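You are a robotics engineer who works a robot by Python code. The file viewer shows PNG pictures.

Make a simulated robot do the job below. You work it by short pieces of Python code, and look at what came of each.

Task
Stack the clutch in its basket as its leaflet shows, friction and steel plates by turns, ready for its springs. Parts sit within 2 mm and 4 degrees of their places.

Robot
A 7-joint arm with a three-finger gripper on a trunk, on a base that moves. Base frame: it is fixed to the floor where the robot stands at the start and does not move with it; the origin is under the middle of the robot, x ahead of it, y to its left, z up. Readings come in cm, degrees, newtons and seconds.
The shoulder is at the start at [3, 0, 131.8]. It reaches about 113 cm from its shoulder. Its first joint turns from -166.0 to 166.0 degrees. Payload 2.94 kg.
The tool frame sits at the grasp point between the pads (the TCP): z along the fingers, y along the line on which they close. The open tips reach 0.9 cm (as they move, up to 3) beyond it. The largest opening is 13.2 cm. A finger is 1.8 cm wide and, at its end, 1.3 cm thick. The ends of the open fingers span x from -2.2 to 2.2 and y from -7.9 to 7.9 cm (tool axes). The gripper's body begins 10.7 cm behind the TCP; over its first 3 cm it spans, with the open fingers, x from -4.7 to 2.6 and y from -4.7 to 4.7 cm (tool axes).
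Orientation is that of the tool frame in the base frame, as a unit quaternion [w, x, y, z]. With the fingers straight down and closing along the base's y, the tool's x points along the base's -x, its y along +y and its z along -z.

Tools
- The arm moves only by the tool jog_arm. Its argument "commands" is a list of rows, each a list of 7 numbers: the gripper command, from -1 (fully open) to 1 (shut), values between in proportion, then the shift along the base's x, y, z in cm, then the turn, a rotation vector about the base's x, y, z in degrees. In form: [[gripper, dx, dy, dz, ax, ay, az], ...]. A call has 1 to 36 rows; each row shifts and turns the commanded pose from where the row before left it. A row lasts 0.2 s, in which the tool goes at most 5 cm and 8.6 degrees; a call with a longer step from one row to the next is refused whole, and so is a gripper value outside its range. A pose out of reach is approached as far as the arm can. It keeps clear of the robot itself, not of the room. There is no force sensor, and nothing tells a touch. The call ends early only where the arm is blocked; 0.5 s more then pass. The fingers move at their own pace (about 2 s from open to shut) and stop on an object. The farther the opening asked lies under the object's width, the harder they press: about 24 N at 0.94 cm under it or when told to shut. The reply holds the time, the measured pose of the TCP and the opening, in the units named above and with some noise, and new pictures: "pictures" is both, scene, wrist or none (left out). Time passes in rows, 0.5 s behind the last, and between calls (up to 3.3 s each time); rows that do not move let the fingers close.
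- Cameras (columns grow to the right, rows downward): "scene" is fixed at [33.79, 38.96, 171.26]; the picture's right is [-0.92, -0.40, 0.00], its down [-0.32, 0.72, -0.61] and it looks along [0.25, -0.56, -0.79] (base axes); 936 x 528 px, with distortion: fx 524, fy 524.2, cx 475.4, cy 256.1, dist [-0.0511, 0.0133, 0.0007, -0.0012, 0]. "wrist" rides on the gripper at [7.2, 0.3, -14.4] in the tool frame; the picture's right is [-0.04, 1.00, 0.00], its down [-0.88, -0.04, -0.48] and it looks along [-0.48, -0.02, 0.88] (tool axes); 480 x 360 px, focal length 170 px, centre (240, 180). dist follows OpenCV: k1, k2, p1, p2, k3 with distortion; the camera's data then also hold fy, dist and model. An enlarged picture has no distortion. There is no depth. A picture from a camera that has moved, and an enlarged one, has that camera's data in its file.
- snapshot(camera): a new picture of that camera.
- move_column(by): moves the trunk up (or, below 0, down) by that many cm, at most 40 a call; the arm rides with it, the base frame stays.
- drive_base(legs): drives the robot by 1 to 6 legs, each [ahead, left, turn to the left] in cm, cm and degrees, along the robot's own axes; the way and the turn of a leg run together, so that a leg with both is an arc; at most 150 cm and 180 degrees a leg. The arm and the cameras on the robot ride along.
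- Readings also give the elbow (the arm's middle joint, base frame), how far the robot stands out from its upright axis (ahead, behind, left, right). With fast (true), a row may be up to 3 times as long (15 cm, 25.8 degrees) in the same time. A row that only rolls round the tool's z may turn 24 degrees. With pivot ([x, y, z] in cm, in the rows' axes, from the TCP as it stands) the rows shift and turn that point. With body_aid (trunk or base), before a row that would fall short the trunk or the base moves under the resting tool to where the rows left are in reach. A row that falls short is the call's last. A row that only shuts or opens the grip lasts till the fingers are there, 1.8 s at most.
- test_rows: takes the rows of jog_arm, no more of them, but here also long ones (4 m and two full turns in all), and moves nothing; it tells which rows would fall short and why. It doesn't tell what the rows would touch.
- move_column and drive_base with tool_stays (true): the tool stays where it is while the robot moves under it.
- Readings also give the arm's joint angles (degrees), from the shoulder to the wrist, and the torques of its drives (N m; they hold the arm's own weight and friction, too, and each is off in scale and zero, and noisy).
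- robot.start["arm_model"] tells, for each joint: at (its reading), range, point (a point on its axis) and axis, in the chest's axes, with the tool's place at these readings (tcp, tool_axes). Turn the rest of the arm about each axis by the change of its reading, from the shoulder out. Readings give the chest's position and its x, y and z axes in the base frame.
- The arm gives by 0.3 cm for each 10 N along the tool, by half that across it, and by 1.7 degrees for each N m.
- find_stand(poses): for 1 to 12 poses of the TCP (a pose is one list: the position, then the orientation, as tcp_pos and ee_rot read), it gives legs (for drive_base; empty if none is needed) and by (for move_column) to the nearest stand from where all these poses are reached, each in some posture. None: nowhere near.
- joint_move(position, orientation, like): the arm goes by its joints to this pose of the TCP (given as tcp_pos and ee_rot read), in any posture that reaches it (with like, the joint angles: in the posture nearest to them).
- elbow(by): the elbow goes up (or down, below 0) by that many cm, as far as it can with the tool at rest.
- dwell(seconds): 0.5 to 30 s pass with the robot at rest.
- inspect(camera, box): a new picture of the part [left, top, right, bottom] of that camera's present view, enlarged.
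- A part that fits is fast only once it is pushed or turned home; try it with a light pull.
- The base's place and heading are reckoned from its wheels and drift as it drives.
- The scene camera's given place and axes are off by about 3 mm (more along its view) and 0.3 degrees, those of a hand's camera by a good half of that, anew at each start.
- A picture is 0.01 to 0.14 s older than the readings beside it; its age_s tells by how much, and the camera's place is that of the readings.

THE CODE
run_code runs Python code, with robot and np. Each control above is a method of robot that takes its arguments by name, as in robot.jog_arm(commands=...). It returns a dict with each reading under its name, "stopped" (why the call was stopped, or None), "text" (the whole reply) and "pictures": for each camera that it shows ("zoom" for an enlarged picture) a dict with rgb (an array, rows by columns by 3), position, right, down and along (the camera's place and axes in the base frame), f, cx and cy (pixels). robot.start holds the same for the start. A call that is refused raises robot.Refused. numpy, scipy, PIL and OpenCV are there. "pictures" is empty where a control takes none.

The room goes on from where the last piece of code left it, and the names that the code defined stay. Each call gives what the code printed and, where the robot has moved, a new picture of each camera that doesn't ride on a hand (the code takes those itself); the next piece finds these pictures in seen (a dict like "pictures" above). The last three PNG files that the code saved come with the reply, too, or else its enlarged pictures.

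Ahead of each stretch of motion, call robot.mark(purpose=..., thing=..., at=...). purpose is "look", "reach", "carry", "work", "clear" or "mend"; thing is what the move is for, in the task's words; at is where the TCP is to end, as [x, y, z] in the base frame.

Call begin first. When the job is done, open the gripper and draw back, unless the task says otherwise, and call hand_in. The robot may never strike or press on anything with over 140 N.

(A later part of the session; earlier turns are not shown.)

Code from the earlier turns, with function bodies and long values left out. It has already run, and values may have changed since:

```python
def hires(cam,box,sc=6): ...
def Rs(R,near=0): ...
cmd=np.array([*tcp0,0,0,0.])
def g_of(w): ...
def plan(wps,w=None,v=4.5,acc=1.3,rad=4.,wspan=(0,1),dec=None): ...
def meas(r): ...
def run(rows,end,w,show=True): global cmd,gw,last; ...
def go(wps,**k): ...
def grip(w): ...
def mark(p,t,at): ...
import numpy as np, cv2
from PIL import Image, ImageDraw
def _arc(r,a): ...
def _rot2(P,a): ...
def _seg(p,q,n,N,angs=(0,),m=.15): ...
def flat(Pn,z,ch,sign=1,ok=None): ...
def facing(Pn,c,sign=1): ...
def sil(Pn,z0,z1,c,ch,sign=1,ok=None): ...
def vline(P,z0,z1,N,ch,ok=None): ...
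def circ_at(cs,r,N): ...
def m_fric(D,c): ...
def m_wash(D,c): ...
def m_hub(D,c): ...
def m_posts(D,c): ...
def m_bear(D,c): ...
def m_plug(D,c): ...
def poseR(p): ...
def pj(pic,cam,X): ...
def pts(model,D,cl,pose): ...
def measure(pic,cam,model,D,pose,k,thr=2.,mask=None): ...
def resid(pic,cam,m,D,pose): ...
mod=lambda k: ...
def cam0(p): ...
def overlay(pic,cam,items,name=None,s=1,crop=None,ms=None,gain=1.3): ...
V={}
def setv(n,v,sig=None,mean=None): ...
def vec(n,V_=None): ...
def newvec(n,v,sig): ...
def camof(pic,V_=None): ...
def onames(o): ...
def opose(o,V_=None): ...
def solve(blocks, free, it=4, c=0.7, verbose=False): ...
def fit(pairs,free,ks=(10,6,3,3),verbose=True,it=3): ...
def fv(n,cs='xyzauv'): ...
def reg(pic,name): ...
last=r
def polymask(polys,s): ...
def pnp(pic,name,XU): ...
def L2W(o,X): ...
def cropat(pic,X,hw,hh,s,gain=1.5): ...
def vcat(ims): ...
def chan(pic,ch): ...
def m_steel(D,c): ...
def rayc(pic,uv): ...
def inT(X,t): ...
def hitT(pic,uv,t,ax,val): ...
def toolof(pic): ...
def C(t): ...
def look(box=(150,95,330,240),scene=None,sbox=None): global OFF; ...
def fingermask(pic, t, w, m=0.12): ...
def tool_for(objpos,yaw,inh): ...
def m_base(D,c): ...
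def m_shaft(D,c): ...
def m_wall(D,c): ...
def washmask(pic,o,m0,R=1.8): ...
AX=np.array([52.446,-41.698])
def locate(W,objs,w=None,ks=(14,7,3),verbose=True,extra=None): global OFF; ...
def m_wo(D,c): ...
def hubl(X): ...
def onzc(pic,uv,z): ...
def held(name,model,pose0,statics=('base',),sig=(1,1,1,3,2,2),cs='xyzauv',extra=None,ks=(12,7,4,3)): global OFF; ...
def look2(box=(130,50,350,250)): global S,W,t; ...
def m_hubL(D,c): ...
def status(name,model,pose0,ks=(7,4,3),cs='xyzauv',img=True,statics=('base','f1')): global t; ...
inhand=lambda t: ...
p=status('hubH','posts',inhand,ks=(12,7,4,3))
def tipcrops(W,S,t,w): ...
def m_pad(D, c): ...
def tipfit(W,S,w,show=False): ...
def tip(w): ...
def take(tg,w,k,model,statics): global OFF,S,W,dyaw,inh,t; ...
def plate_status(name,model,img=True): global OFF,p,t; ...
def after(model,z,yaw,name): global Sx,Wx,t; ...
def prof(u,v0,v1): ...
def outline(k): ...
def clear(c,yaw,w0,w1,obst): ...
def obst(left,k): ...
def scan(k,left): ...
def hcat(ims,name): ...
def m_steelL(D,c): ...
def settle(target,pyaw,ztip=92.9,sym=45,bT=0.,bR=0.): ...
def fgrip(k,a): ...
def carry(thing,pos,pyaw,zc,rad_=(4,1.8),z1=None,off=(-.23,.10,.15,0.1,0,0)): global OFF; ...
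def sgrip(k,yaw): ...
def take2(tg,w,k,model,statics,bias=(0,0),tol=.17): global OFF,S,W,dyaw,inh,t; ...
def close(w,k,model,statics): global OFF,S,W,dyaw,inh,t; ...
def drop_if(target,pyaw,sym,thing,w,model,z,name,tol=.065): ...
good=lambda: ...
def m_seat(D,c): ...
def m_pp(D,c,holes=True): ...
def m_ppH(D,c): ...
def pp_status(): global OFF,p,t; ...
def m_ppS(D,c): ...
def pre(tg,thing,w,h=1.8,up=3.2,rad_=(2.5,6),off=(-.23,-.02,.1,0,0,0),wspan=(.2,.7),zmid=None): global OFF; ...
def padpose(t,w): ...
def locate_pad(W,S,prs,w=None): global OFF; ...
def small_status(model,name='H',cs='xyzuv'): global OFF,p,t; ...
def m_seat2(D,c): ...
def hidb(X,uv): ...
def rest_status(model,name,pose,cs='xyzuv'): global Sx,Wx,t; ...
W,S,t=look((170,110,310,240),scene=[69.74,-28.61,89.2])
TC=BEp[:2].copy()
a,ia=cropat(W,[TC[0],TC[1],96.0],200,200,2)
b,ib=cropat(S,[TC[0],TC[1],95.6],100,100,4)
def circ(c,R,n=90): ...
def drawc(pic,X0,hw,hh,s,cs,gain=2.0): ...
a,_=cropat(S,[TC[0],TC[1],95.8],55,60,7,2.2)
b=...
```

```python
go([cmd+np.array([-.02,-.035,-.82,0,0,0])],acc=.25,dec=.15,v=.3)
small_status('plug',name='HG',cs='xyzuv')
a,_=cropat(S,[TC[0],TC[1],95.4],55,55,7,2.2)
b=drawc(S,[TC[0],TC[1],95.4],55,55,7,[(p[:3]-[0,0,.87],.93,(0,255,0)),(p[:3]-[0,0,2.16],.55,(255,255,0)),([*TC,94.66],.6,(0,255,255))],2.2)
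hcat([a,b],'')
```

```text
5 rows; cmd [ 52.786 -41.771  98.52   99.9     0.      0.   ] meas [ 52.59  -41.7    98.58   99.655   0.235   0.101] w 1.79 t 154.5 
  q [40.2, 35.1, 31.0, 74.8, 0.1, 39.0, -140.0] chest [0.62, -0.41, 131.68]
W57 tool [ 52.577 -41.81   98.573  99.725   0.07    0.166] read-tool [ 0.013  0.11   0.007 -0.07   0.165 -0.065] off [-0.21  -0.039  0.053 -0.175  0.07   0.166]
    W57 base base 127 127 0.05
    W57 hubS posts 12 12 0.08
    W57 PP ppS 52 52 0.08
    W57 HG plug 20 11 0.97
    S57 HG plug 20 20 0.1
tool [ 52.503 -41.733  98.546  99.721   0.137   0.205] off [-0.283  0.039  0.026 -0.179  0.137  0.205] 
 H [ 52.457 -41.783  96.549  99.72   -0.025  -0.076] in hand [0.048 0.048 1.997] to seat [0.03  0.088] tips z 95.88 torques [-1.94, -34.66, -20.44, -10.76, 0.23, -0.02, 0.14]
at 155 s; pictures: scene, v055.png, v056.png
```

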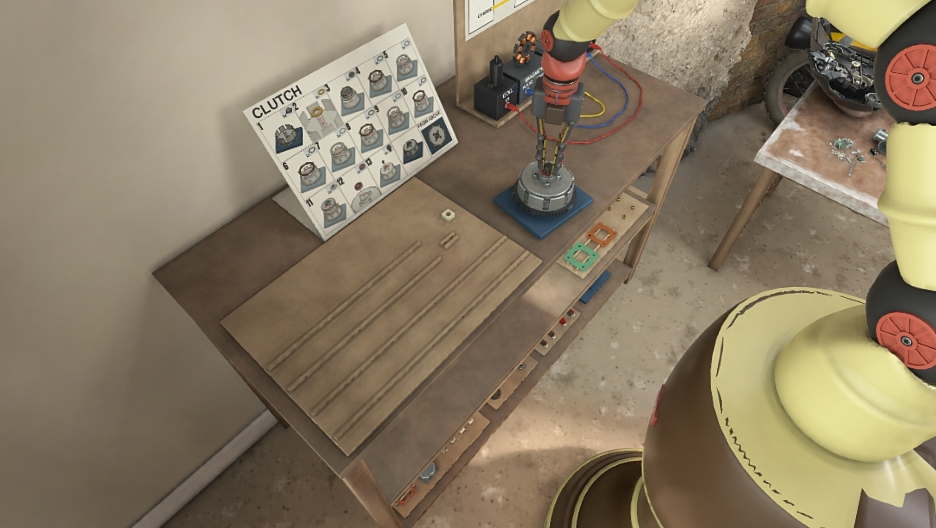

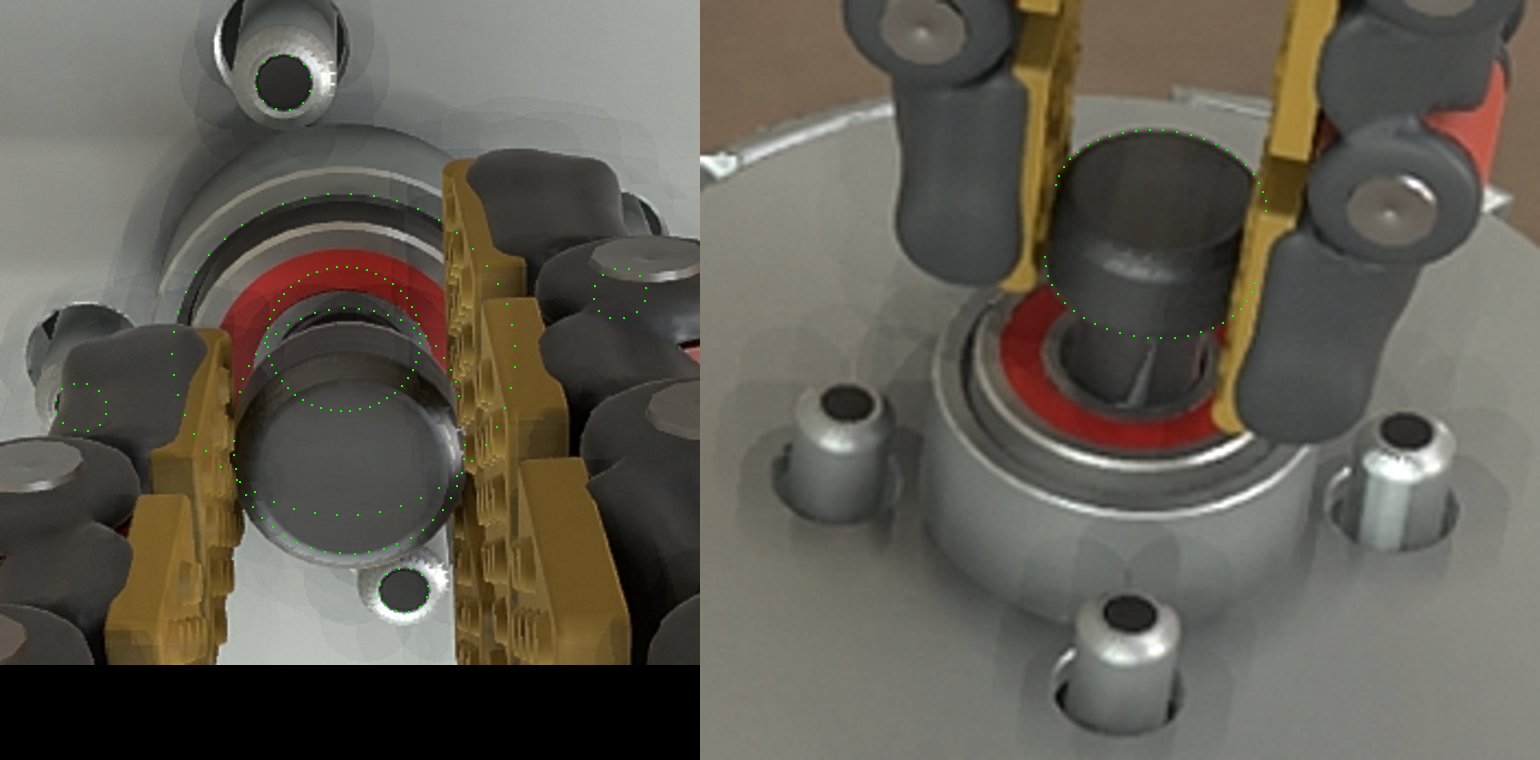

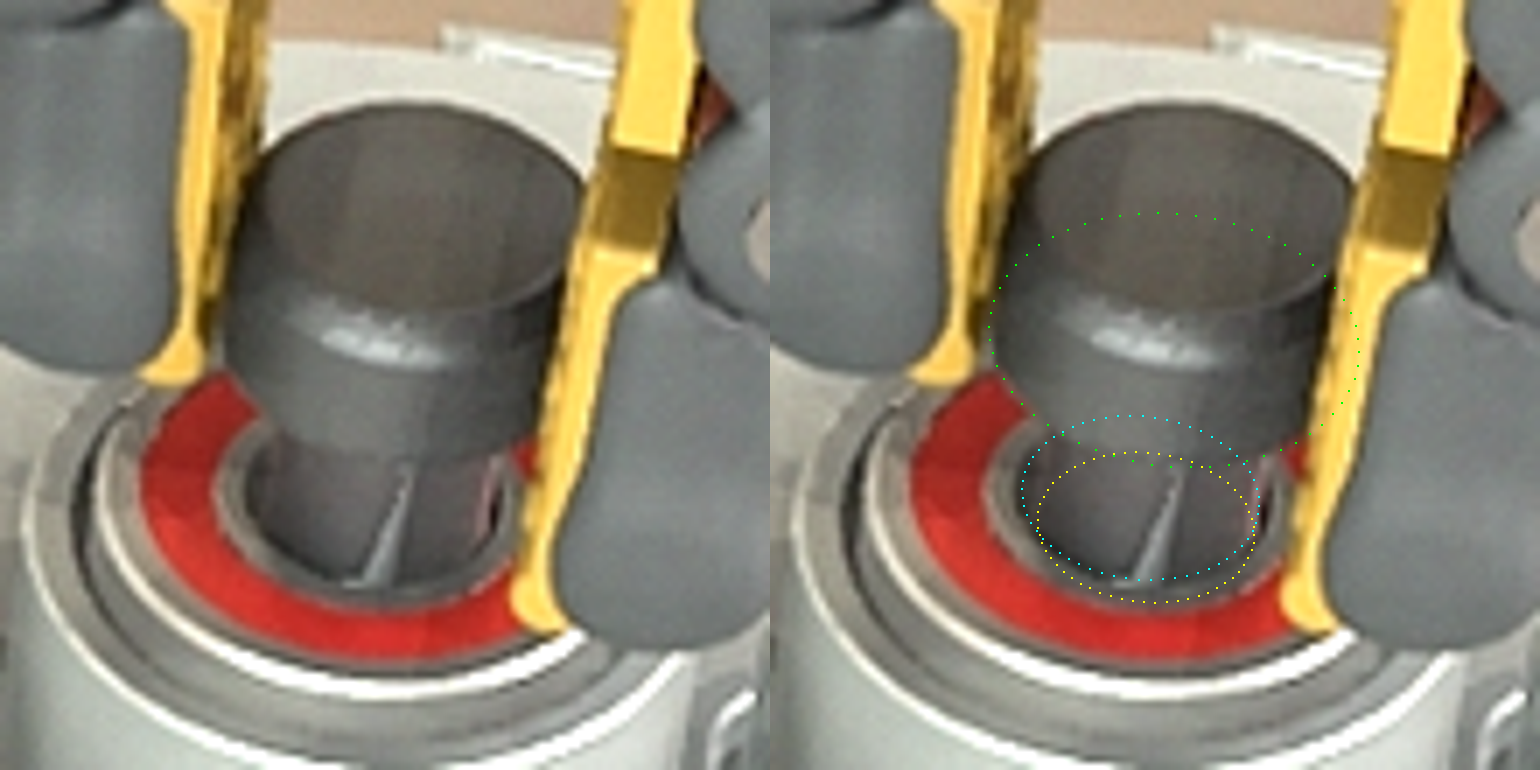

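```python
go([cmd+np.array([.015,0,-.97,0,0,0])],acc=.3,dec=.15,v=.35)
inh=np.array([-.057,.038,1.914])
small_status('plug',name='HG',cs='xyzuv')
```

```text
5 rows; cmd [ 52.801 -41.771  97.55   99.9     0.      0.   ] meas [ 52.66  -41.71   97.58   99.655   0.074   0.088] w 1.79 t 155.8 
  q [40.2, 36.0, 31.3, 74.4, 0.1, 38.1, -140.0] chest [0.62, -0.41, 131.68]
W58 tool [ 52.462 -41.873  97.555  99.755   0.181   0.09 ] read-tool [ 0.198  0.163  0.025 -0.1   -0.107 -0.002] off [-0.339 -0.102  0.005 -0.145  0.181  0.09 ]
    W58 base base 126 126 0.06
    W58 hubS posts 21 21 0.11
    W58 PP ppS 47 47 0.1
    W58 HG plug 21 20 0.47
    S58 HG plug 14 10 0.2
tool [ 52.48  -41.752  97.537  99.721   0.144   0.185] off [-0.322  0.019 -0.013 -0.179  0.144  0.185] 
 H [ 52.436 -41.698  95.626  99.722  -0.128  -0.069] in hand [-0.055  0.029  1.912] to seat [0.051 0.003] tips z 94.872 torques [-1.14, -35.16, -20.07, -9.96, 0.05, 0.09, 0.0]
at 156 s; pictures: scene, v057.png
```

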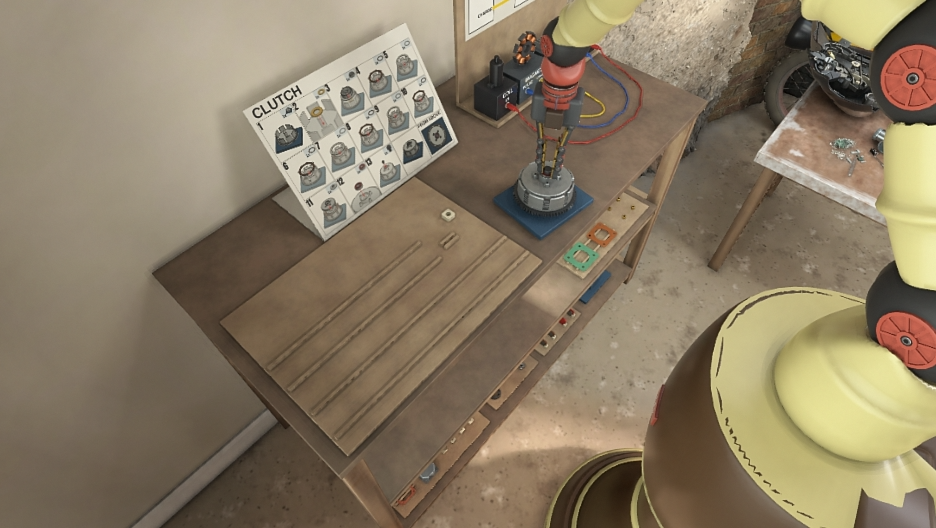

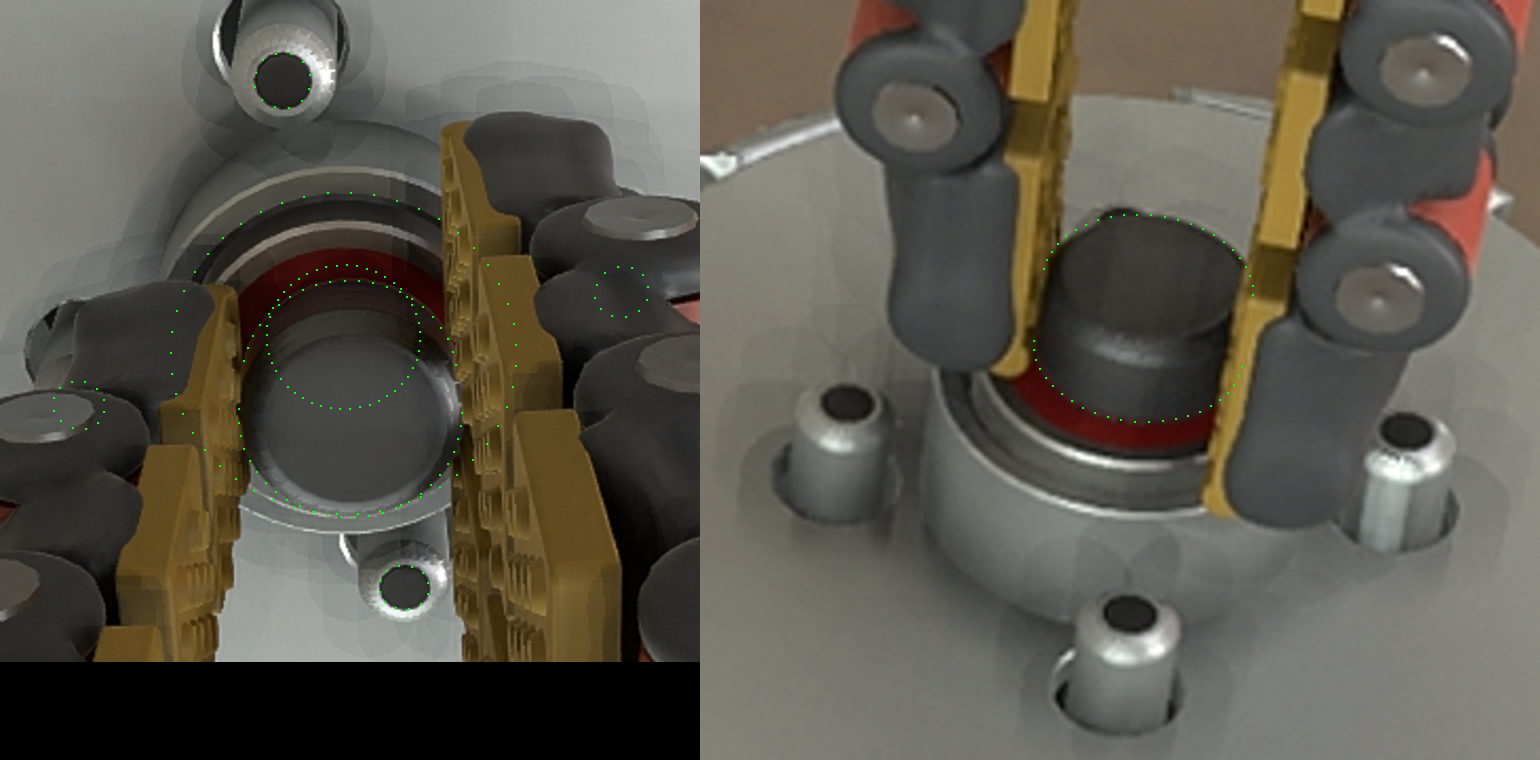

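```python
mark('clear','push piece',[52.5,-41.7,112])
grip(3.3)
rest_status('plug','PL',np.r_[p[:2],p[2]-.08,0,0,0],cs='xyzuv')
print(last['joint torques'])
```

```text
1 rows; cmd [ 52.801 -41.771  97.55   99.9     0.      0.   ] meas [ 52.6   -41.81   97.5    99.655   0.148   0.175] w 3.34 t 156.8 
  q [40.2, 36.2, 31.2, 74.2, 0.1, 38.3, -140.0] chest [0.61, -0.4, 131.68]
Wx [-0.074  0.128 -0.061  0.039  0.004 -0.008] tool [ 52.521 -41.766  97.493  99.721   0.198   0.167] off [-0.281  0.005 -0.057 -0.179  0.198  0.167] read-tool [ 0.079 -0.044  0.007 -0.066 -0.05   0.008]
    Wx PL plug 25 18 0.66
    Sx PL plug 25 22 0.3
PL [ 52.479 -41.708  95.551   0.      0.28    0.02 ] to seat [ 0.016 -0.026] to axis [-0.033  0.01 ]
[-1.31, -33.53, -19.56, -10.57, 0.12, -0.07, 0.1]
at 157 s; pictures: scene, v058.png
```

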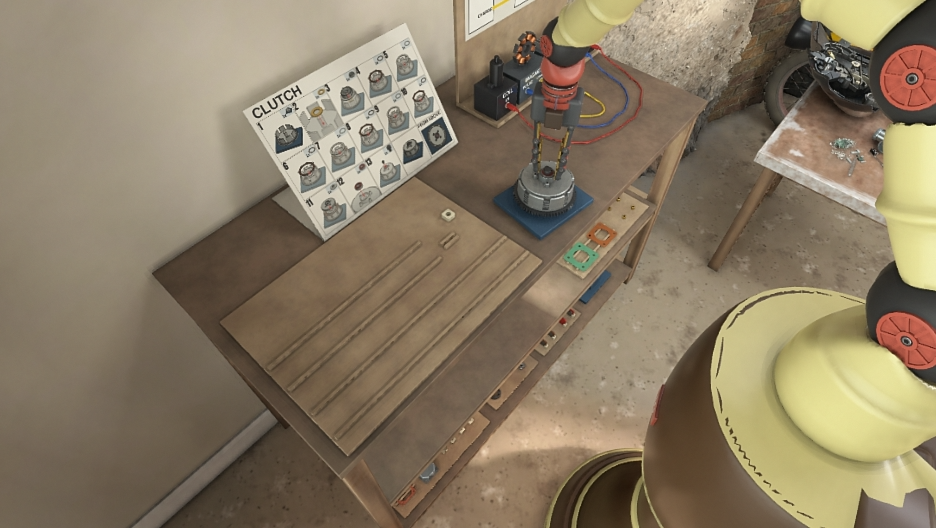

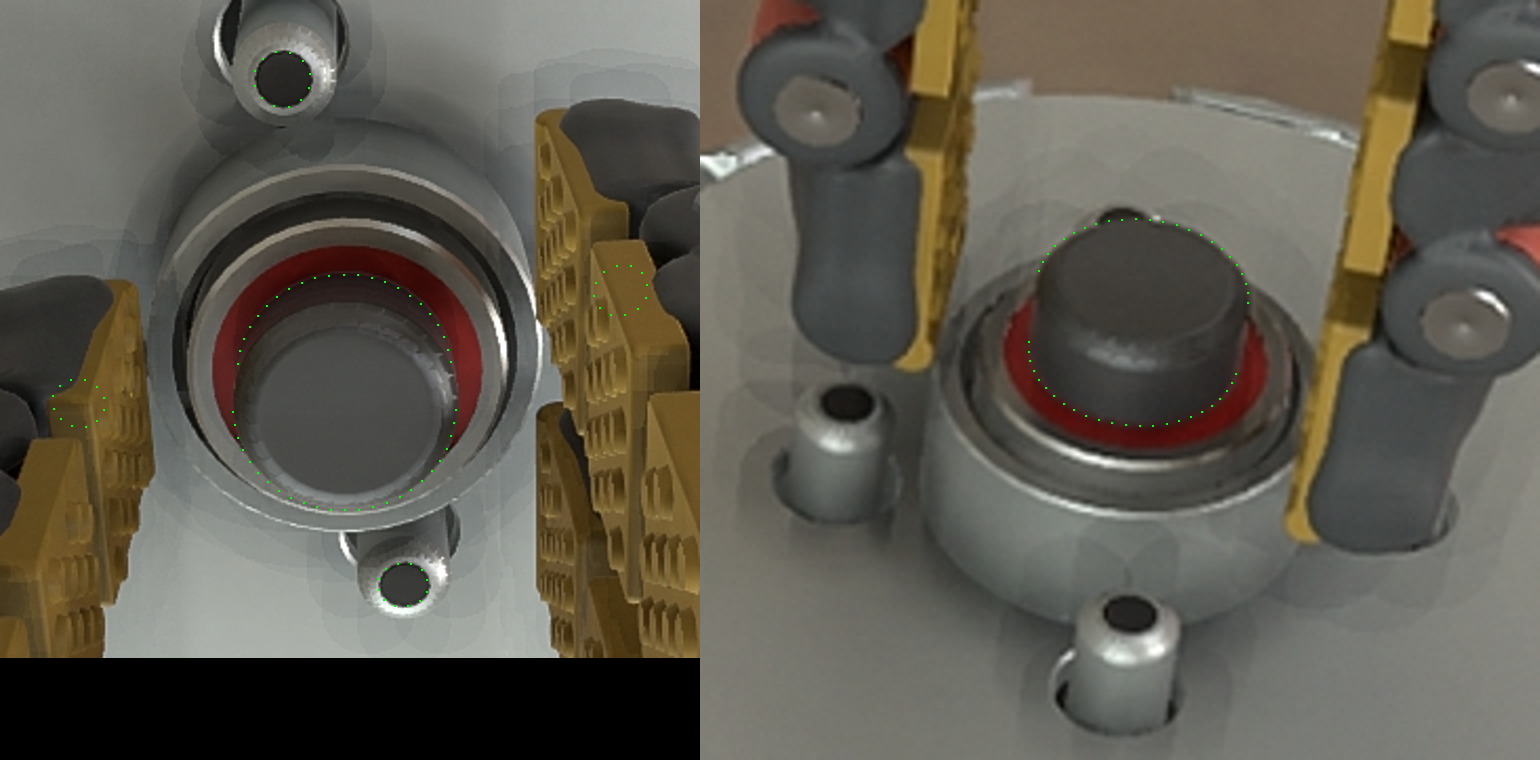

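```python
pl=plan([[cmd[0],cmd[1],cmd[2]+15,cmd[3],0,0]],w=8.0,wspan=(.25,1),acc=1.0,dec=.9)
print(robot.test_rows(commands=pl[0])['text'])
run(*pl)
Lf=reg(hires('scene',[310,110,470,235]),'Lf')
im=Image.fromarray(np.clip(Lf['rgb']*1.15,0,255).astype('u1'));print(im.size)
im=im.resize((int(im.width*1.4),int(im.height*1.4)),Image.BICUBIC);im.save('leaf_end.png')
Sf=reg(hires('scene',[472,145,622,245]),'Sf');Wf=reg(hires('wrist',[150,50,330,220]),'Wf')
a,_=cropat(Sf,[*AX,90.5],330,290,1,1.4);b,_=cropat(Wf,[*AX,92.5],330,290,1,1.3)
hcat([a,b],'')
```

```text
every row is in reach
8 rows; cmd [ 52.801 -41.771 112.55   99.9     0.      0.   ] meas [ 52.48  -41.8   112.83   99.494   0.013  -0.162] w 7.96 t 158.7 
  q [40.2, 25.0, 26.4, 77.8, 0.2, 50.4, -140.0] chest [0.55, -0.33, 131.64]
(960, 744)
at 159 s; pictures: scene, leaf_end.png, v059.png
```

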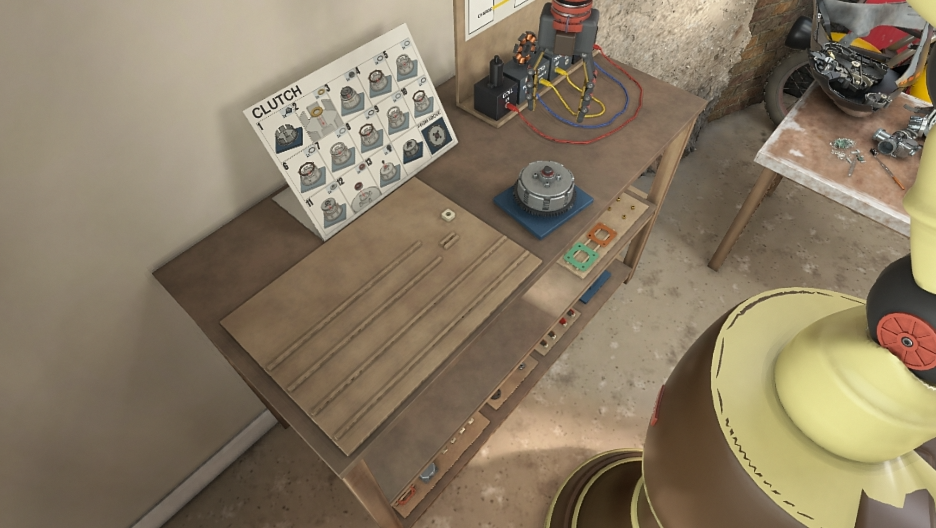

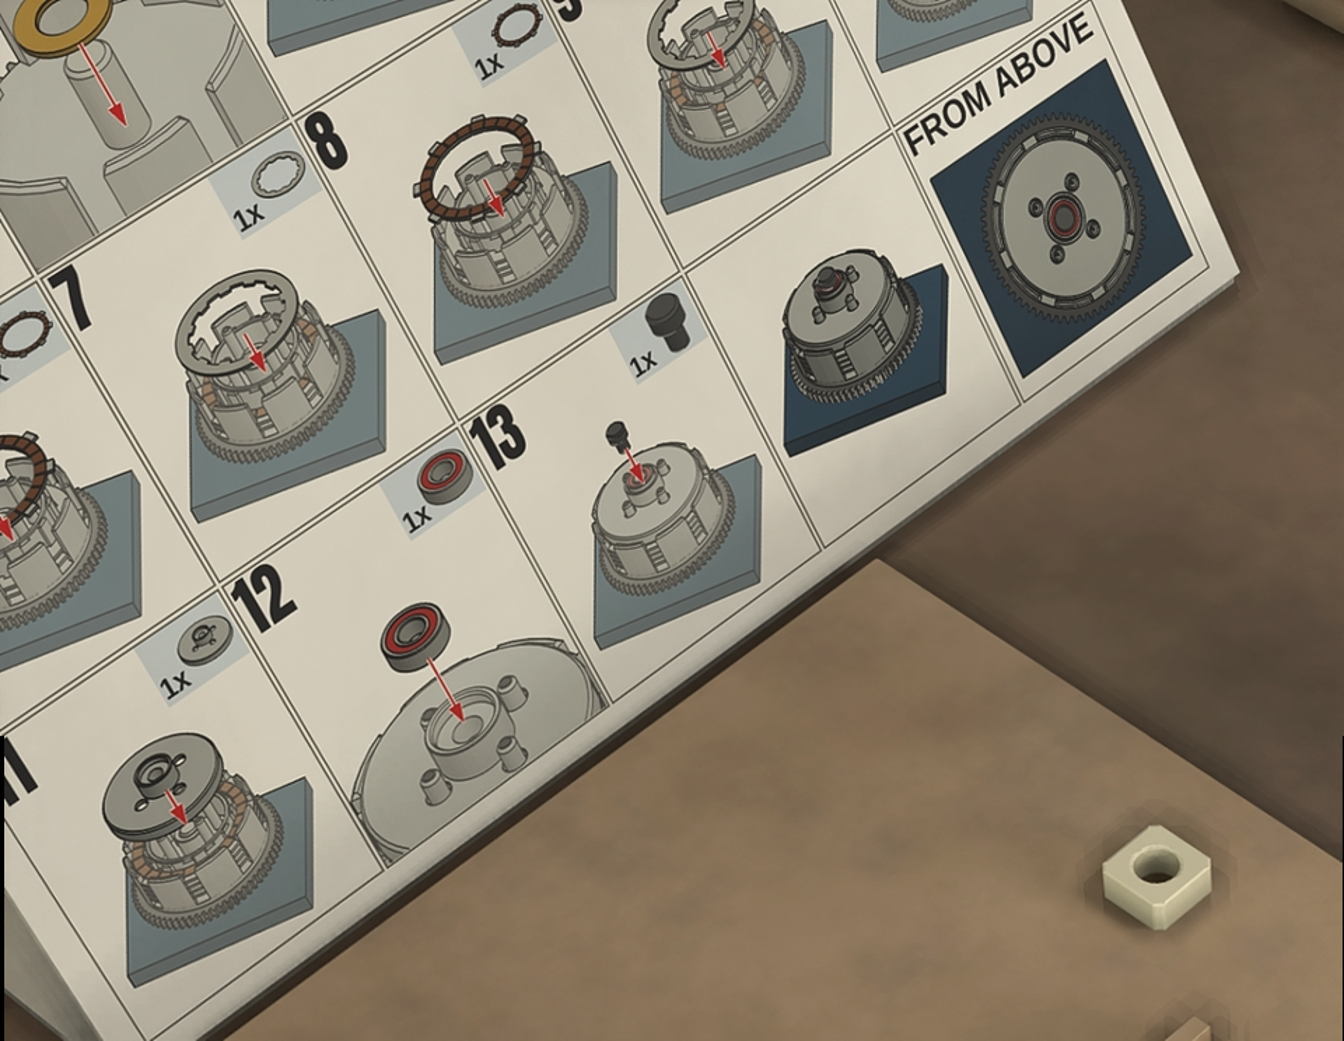

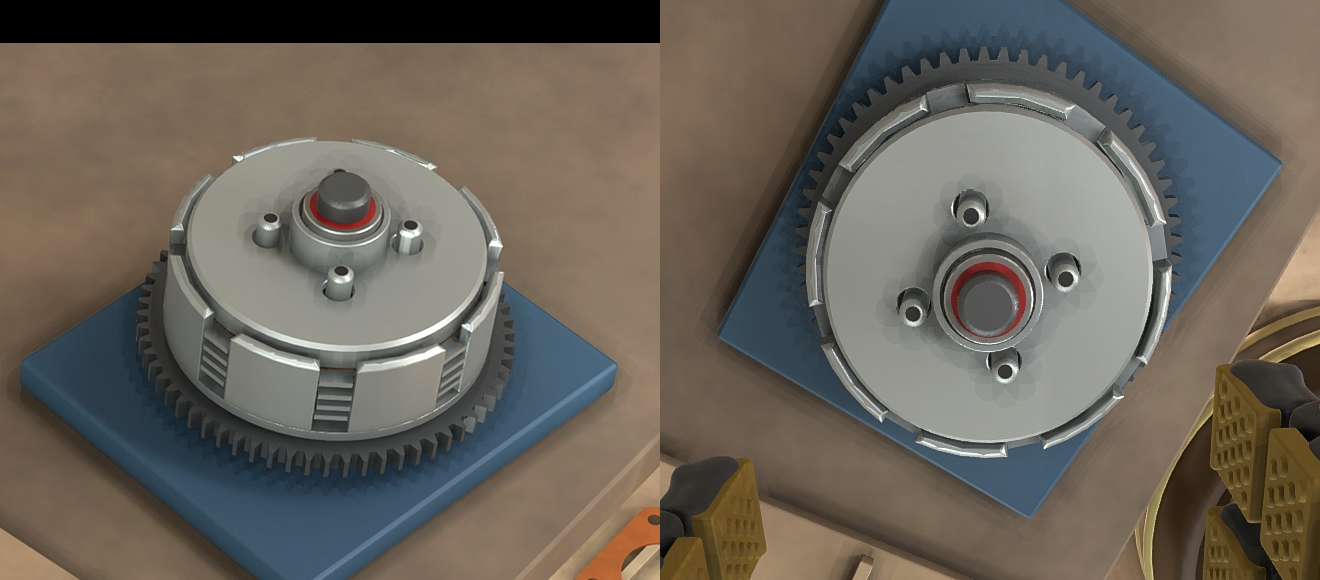

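```python
t=locate(Wf,['base'],verbose=False)
for nm,model,src in (('PPf','ppS','PP'),('BEf','bear','BE'),('PLf','plug','PL')):
    newvec(nm,opose(src),[1,1,1,1,2,2])
    def occ(pic,hs,R):
        def f(X,uv):
            c=camof(pic)[0];m=np.zeros(len(X),bool)
            for h in hs:
                Q=X+(c-X)*((h-X[:,2])/(c[2]-X[:,2]))[:,None];m|=(np.linalg.norm(Q[:,:2]-TC,axis=1)<R)
            return m
        return f
    hs=() if nm=='PLf' else (94.7,95.1,95.55)
    try:
        fit([(Wf,nm,model,occ(Wf,hs,1.0)),(Sf,nm,model,occ(Sf,hs,1.0))],fv(nm,'xyzuv'),ks=(4,3),verbose=False)
        print(nm,opose(nm),'to axis',AX-opose(nm)[:2])
    except Exception as e: print(nm,e)
s0=robot.start['pictures']['scene']['rgb'];s1=robot.snapshot(camera='scene')['pictures']['scene']['rgb']
A=np.vstack([s0[:, :760],s1[:, :760]]);Image.fromarray(A.astype('u1')).save('startend.png')
```

```text
Wf [ 0.052  0.042  0.171  0.047 -0.006 -0.109] tool [ 52.522 -41.705 112.507  99.652   0.086  -0.234] off [-0.28   0.066 -0.043 -0.248  0.086 -0.234] read-tool [-0.042 -0.095  0.323 -0.159 -0.073  0.072]
PPf [ 52.479 -41.747  92.01   19.666   0.187  -0.184] to axis [-0.033  0.049]
BEf [ 52.45  -41.729  93.82    0.      0.095   0.496] to axis [-0.004  0.031]
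PLf [ 52.478 -41.727  95.519   0.     -0.75   -0.386] to axis [-0.032  0.029]
at 159 s; pictures: startend.png
```

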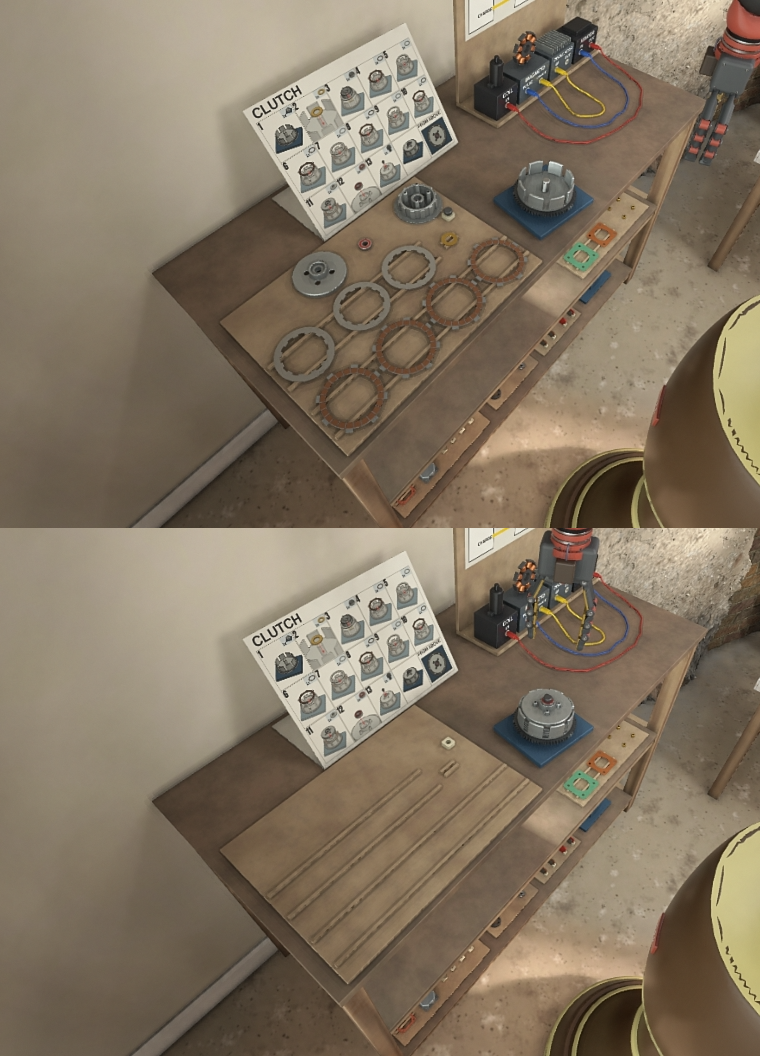

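Request:
hand_in()

```text
Handed in.
```

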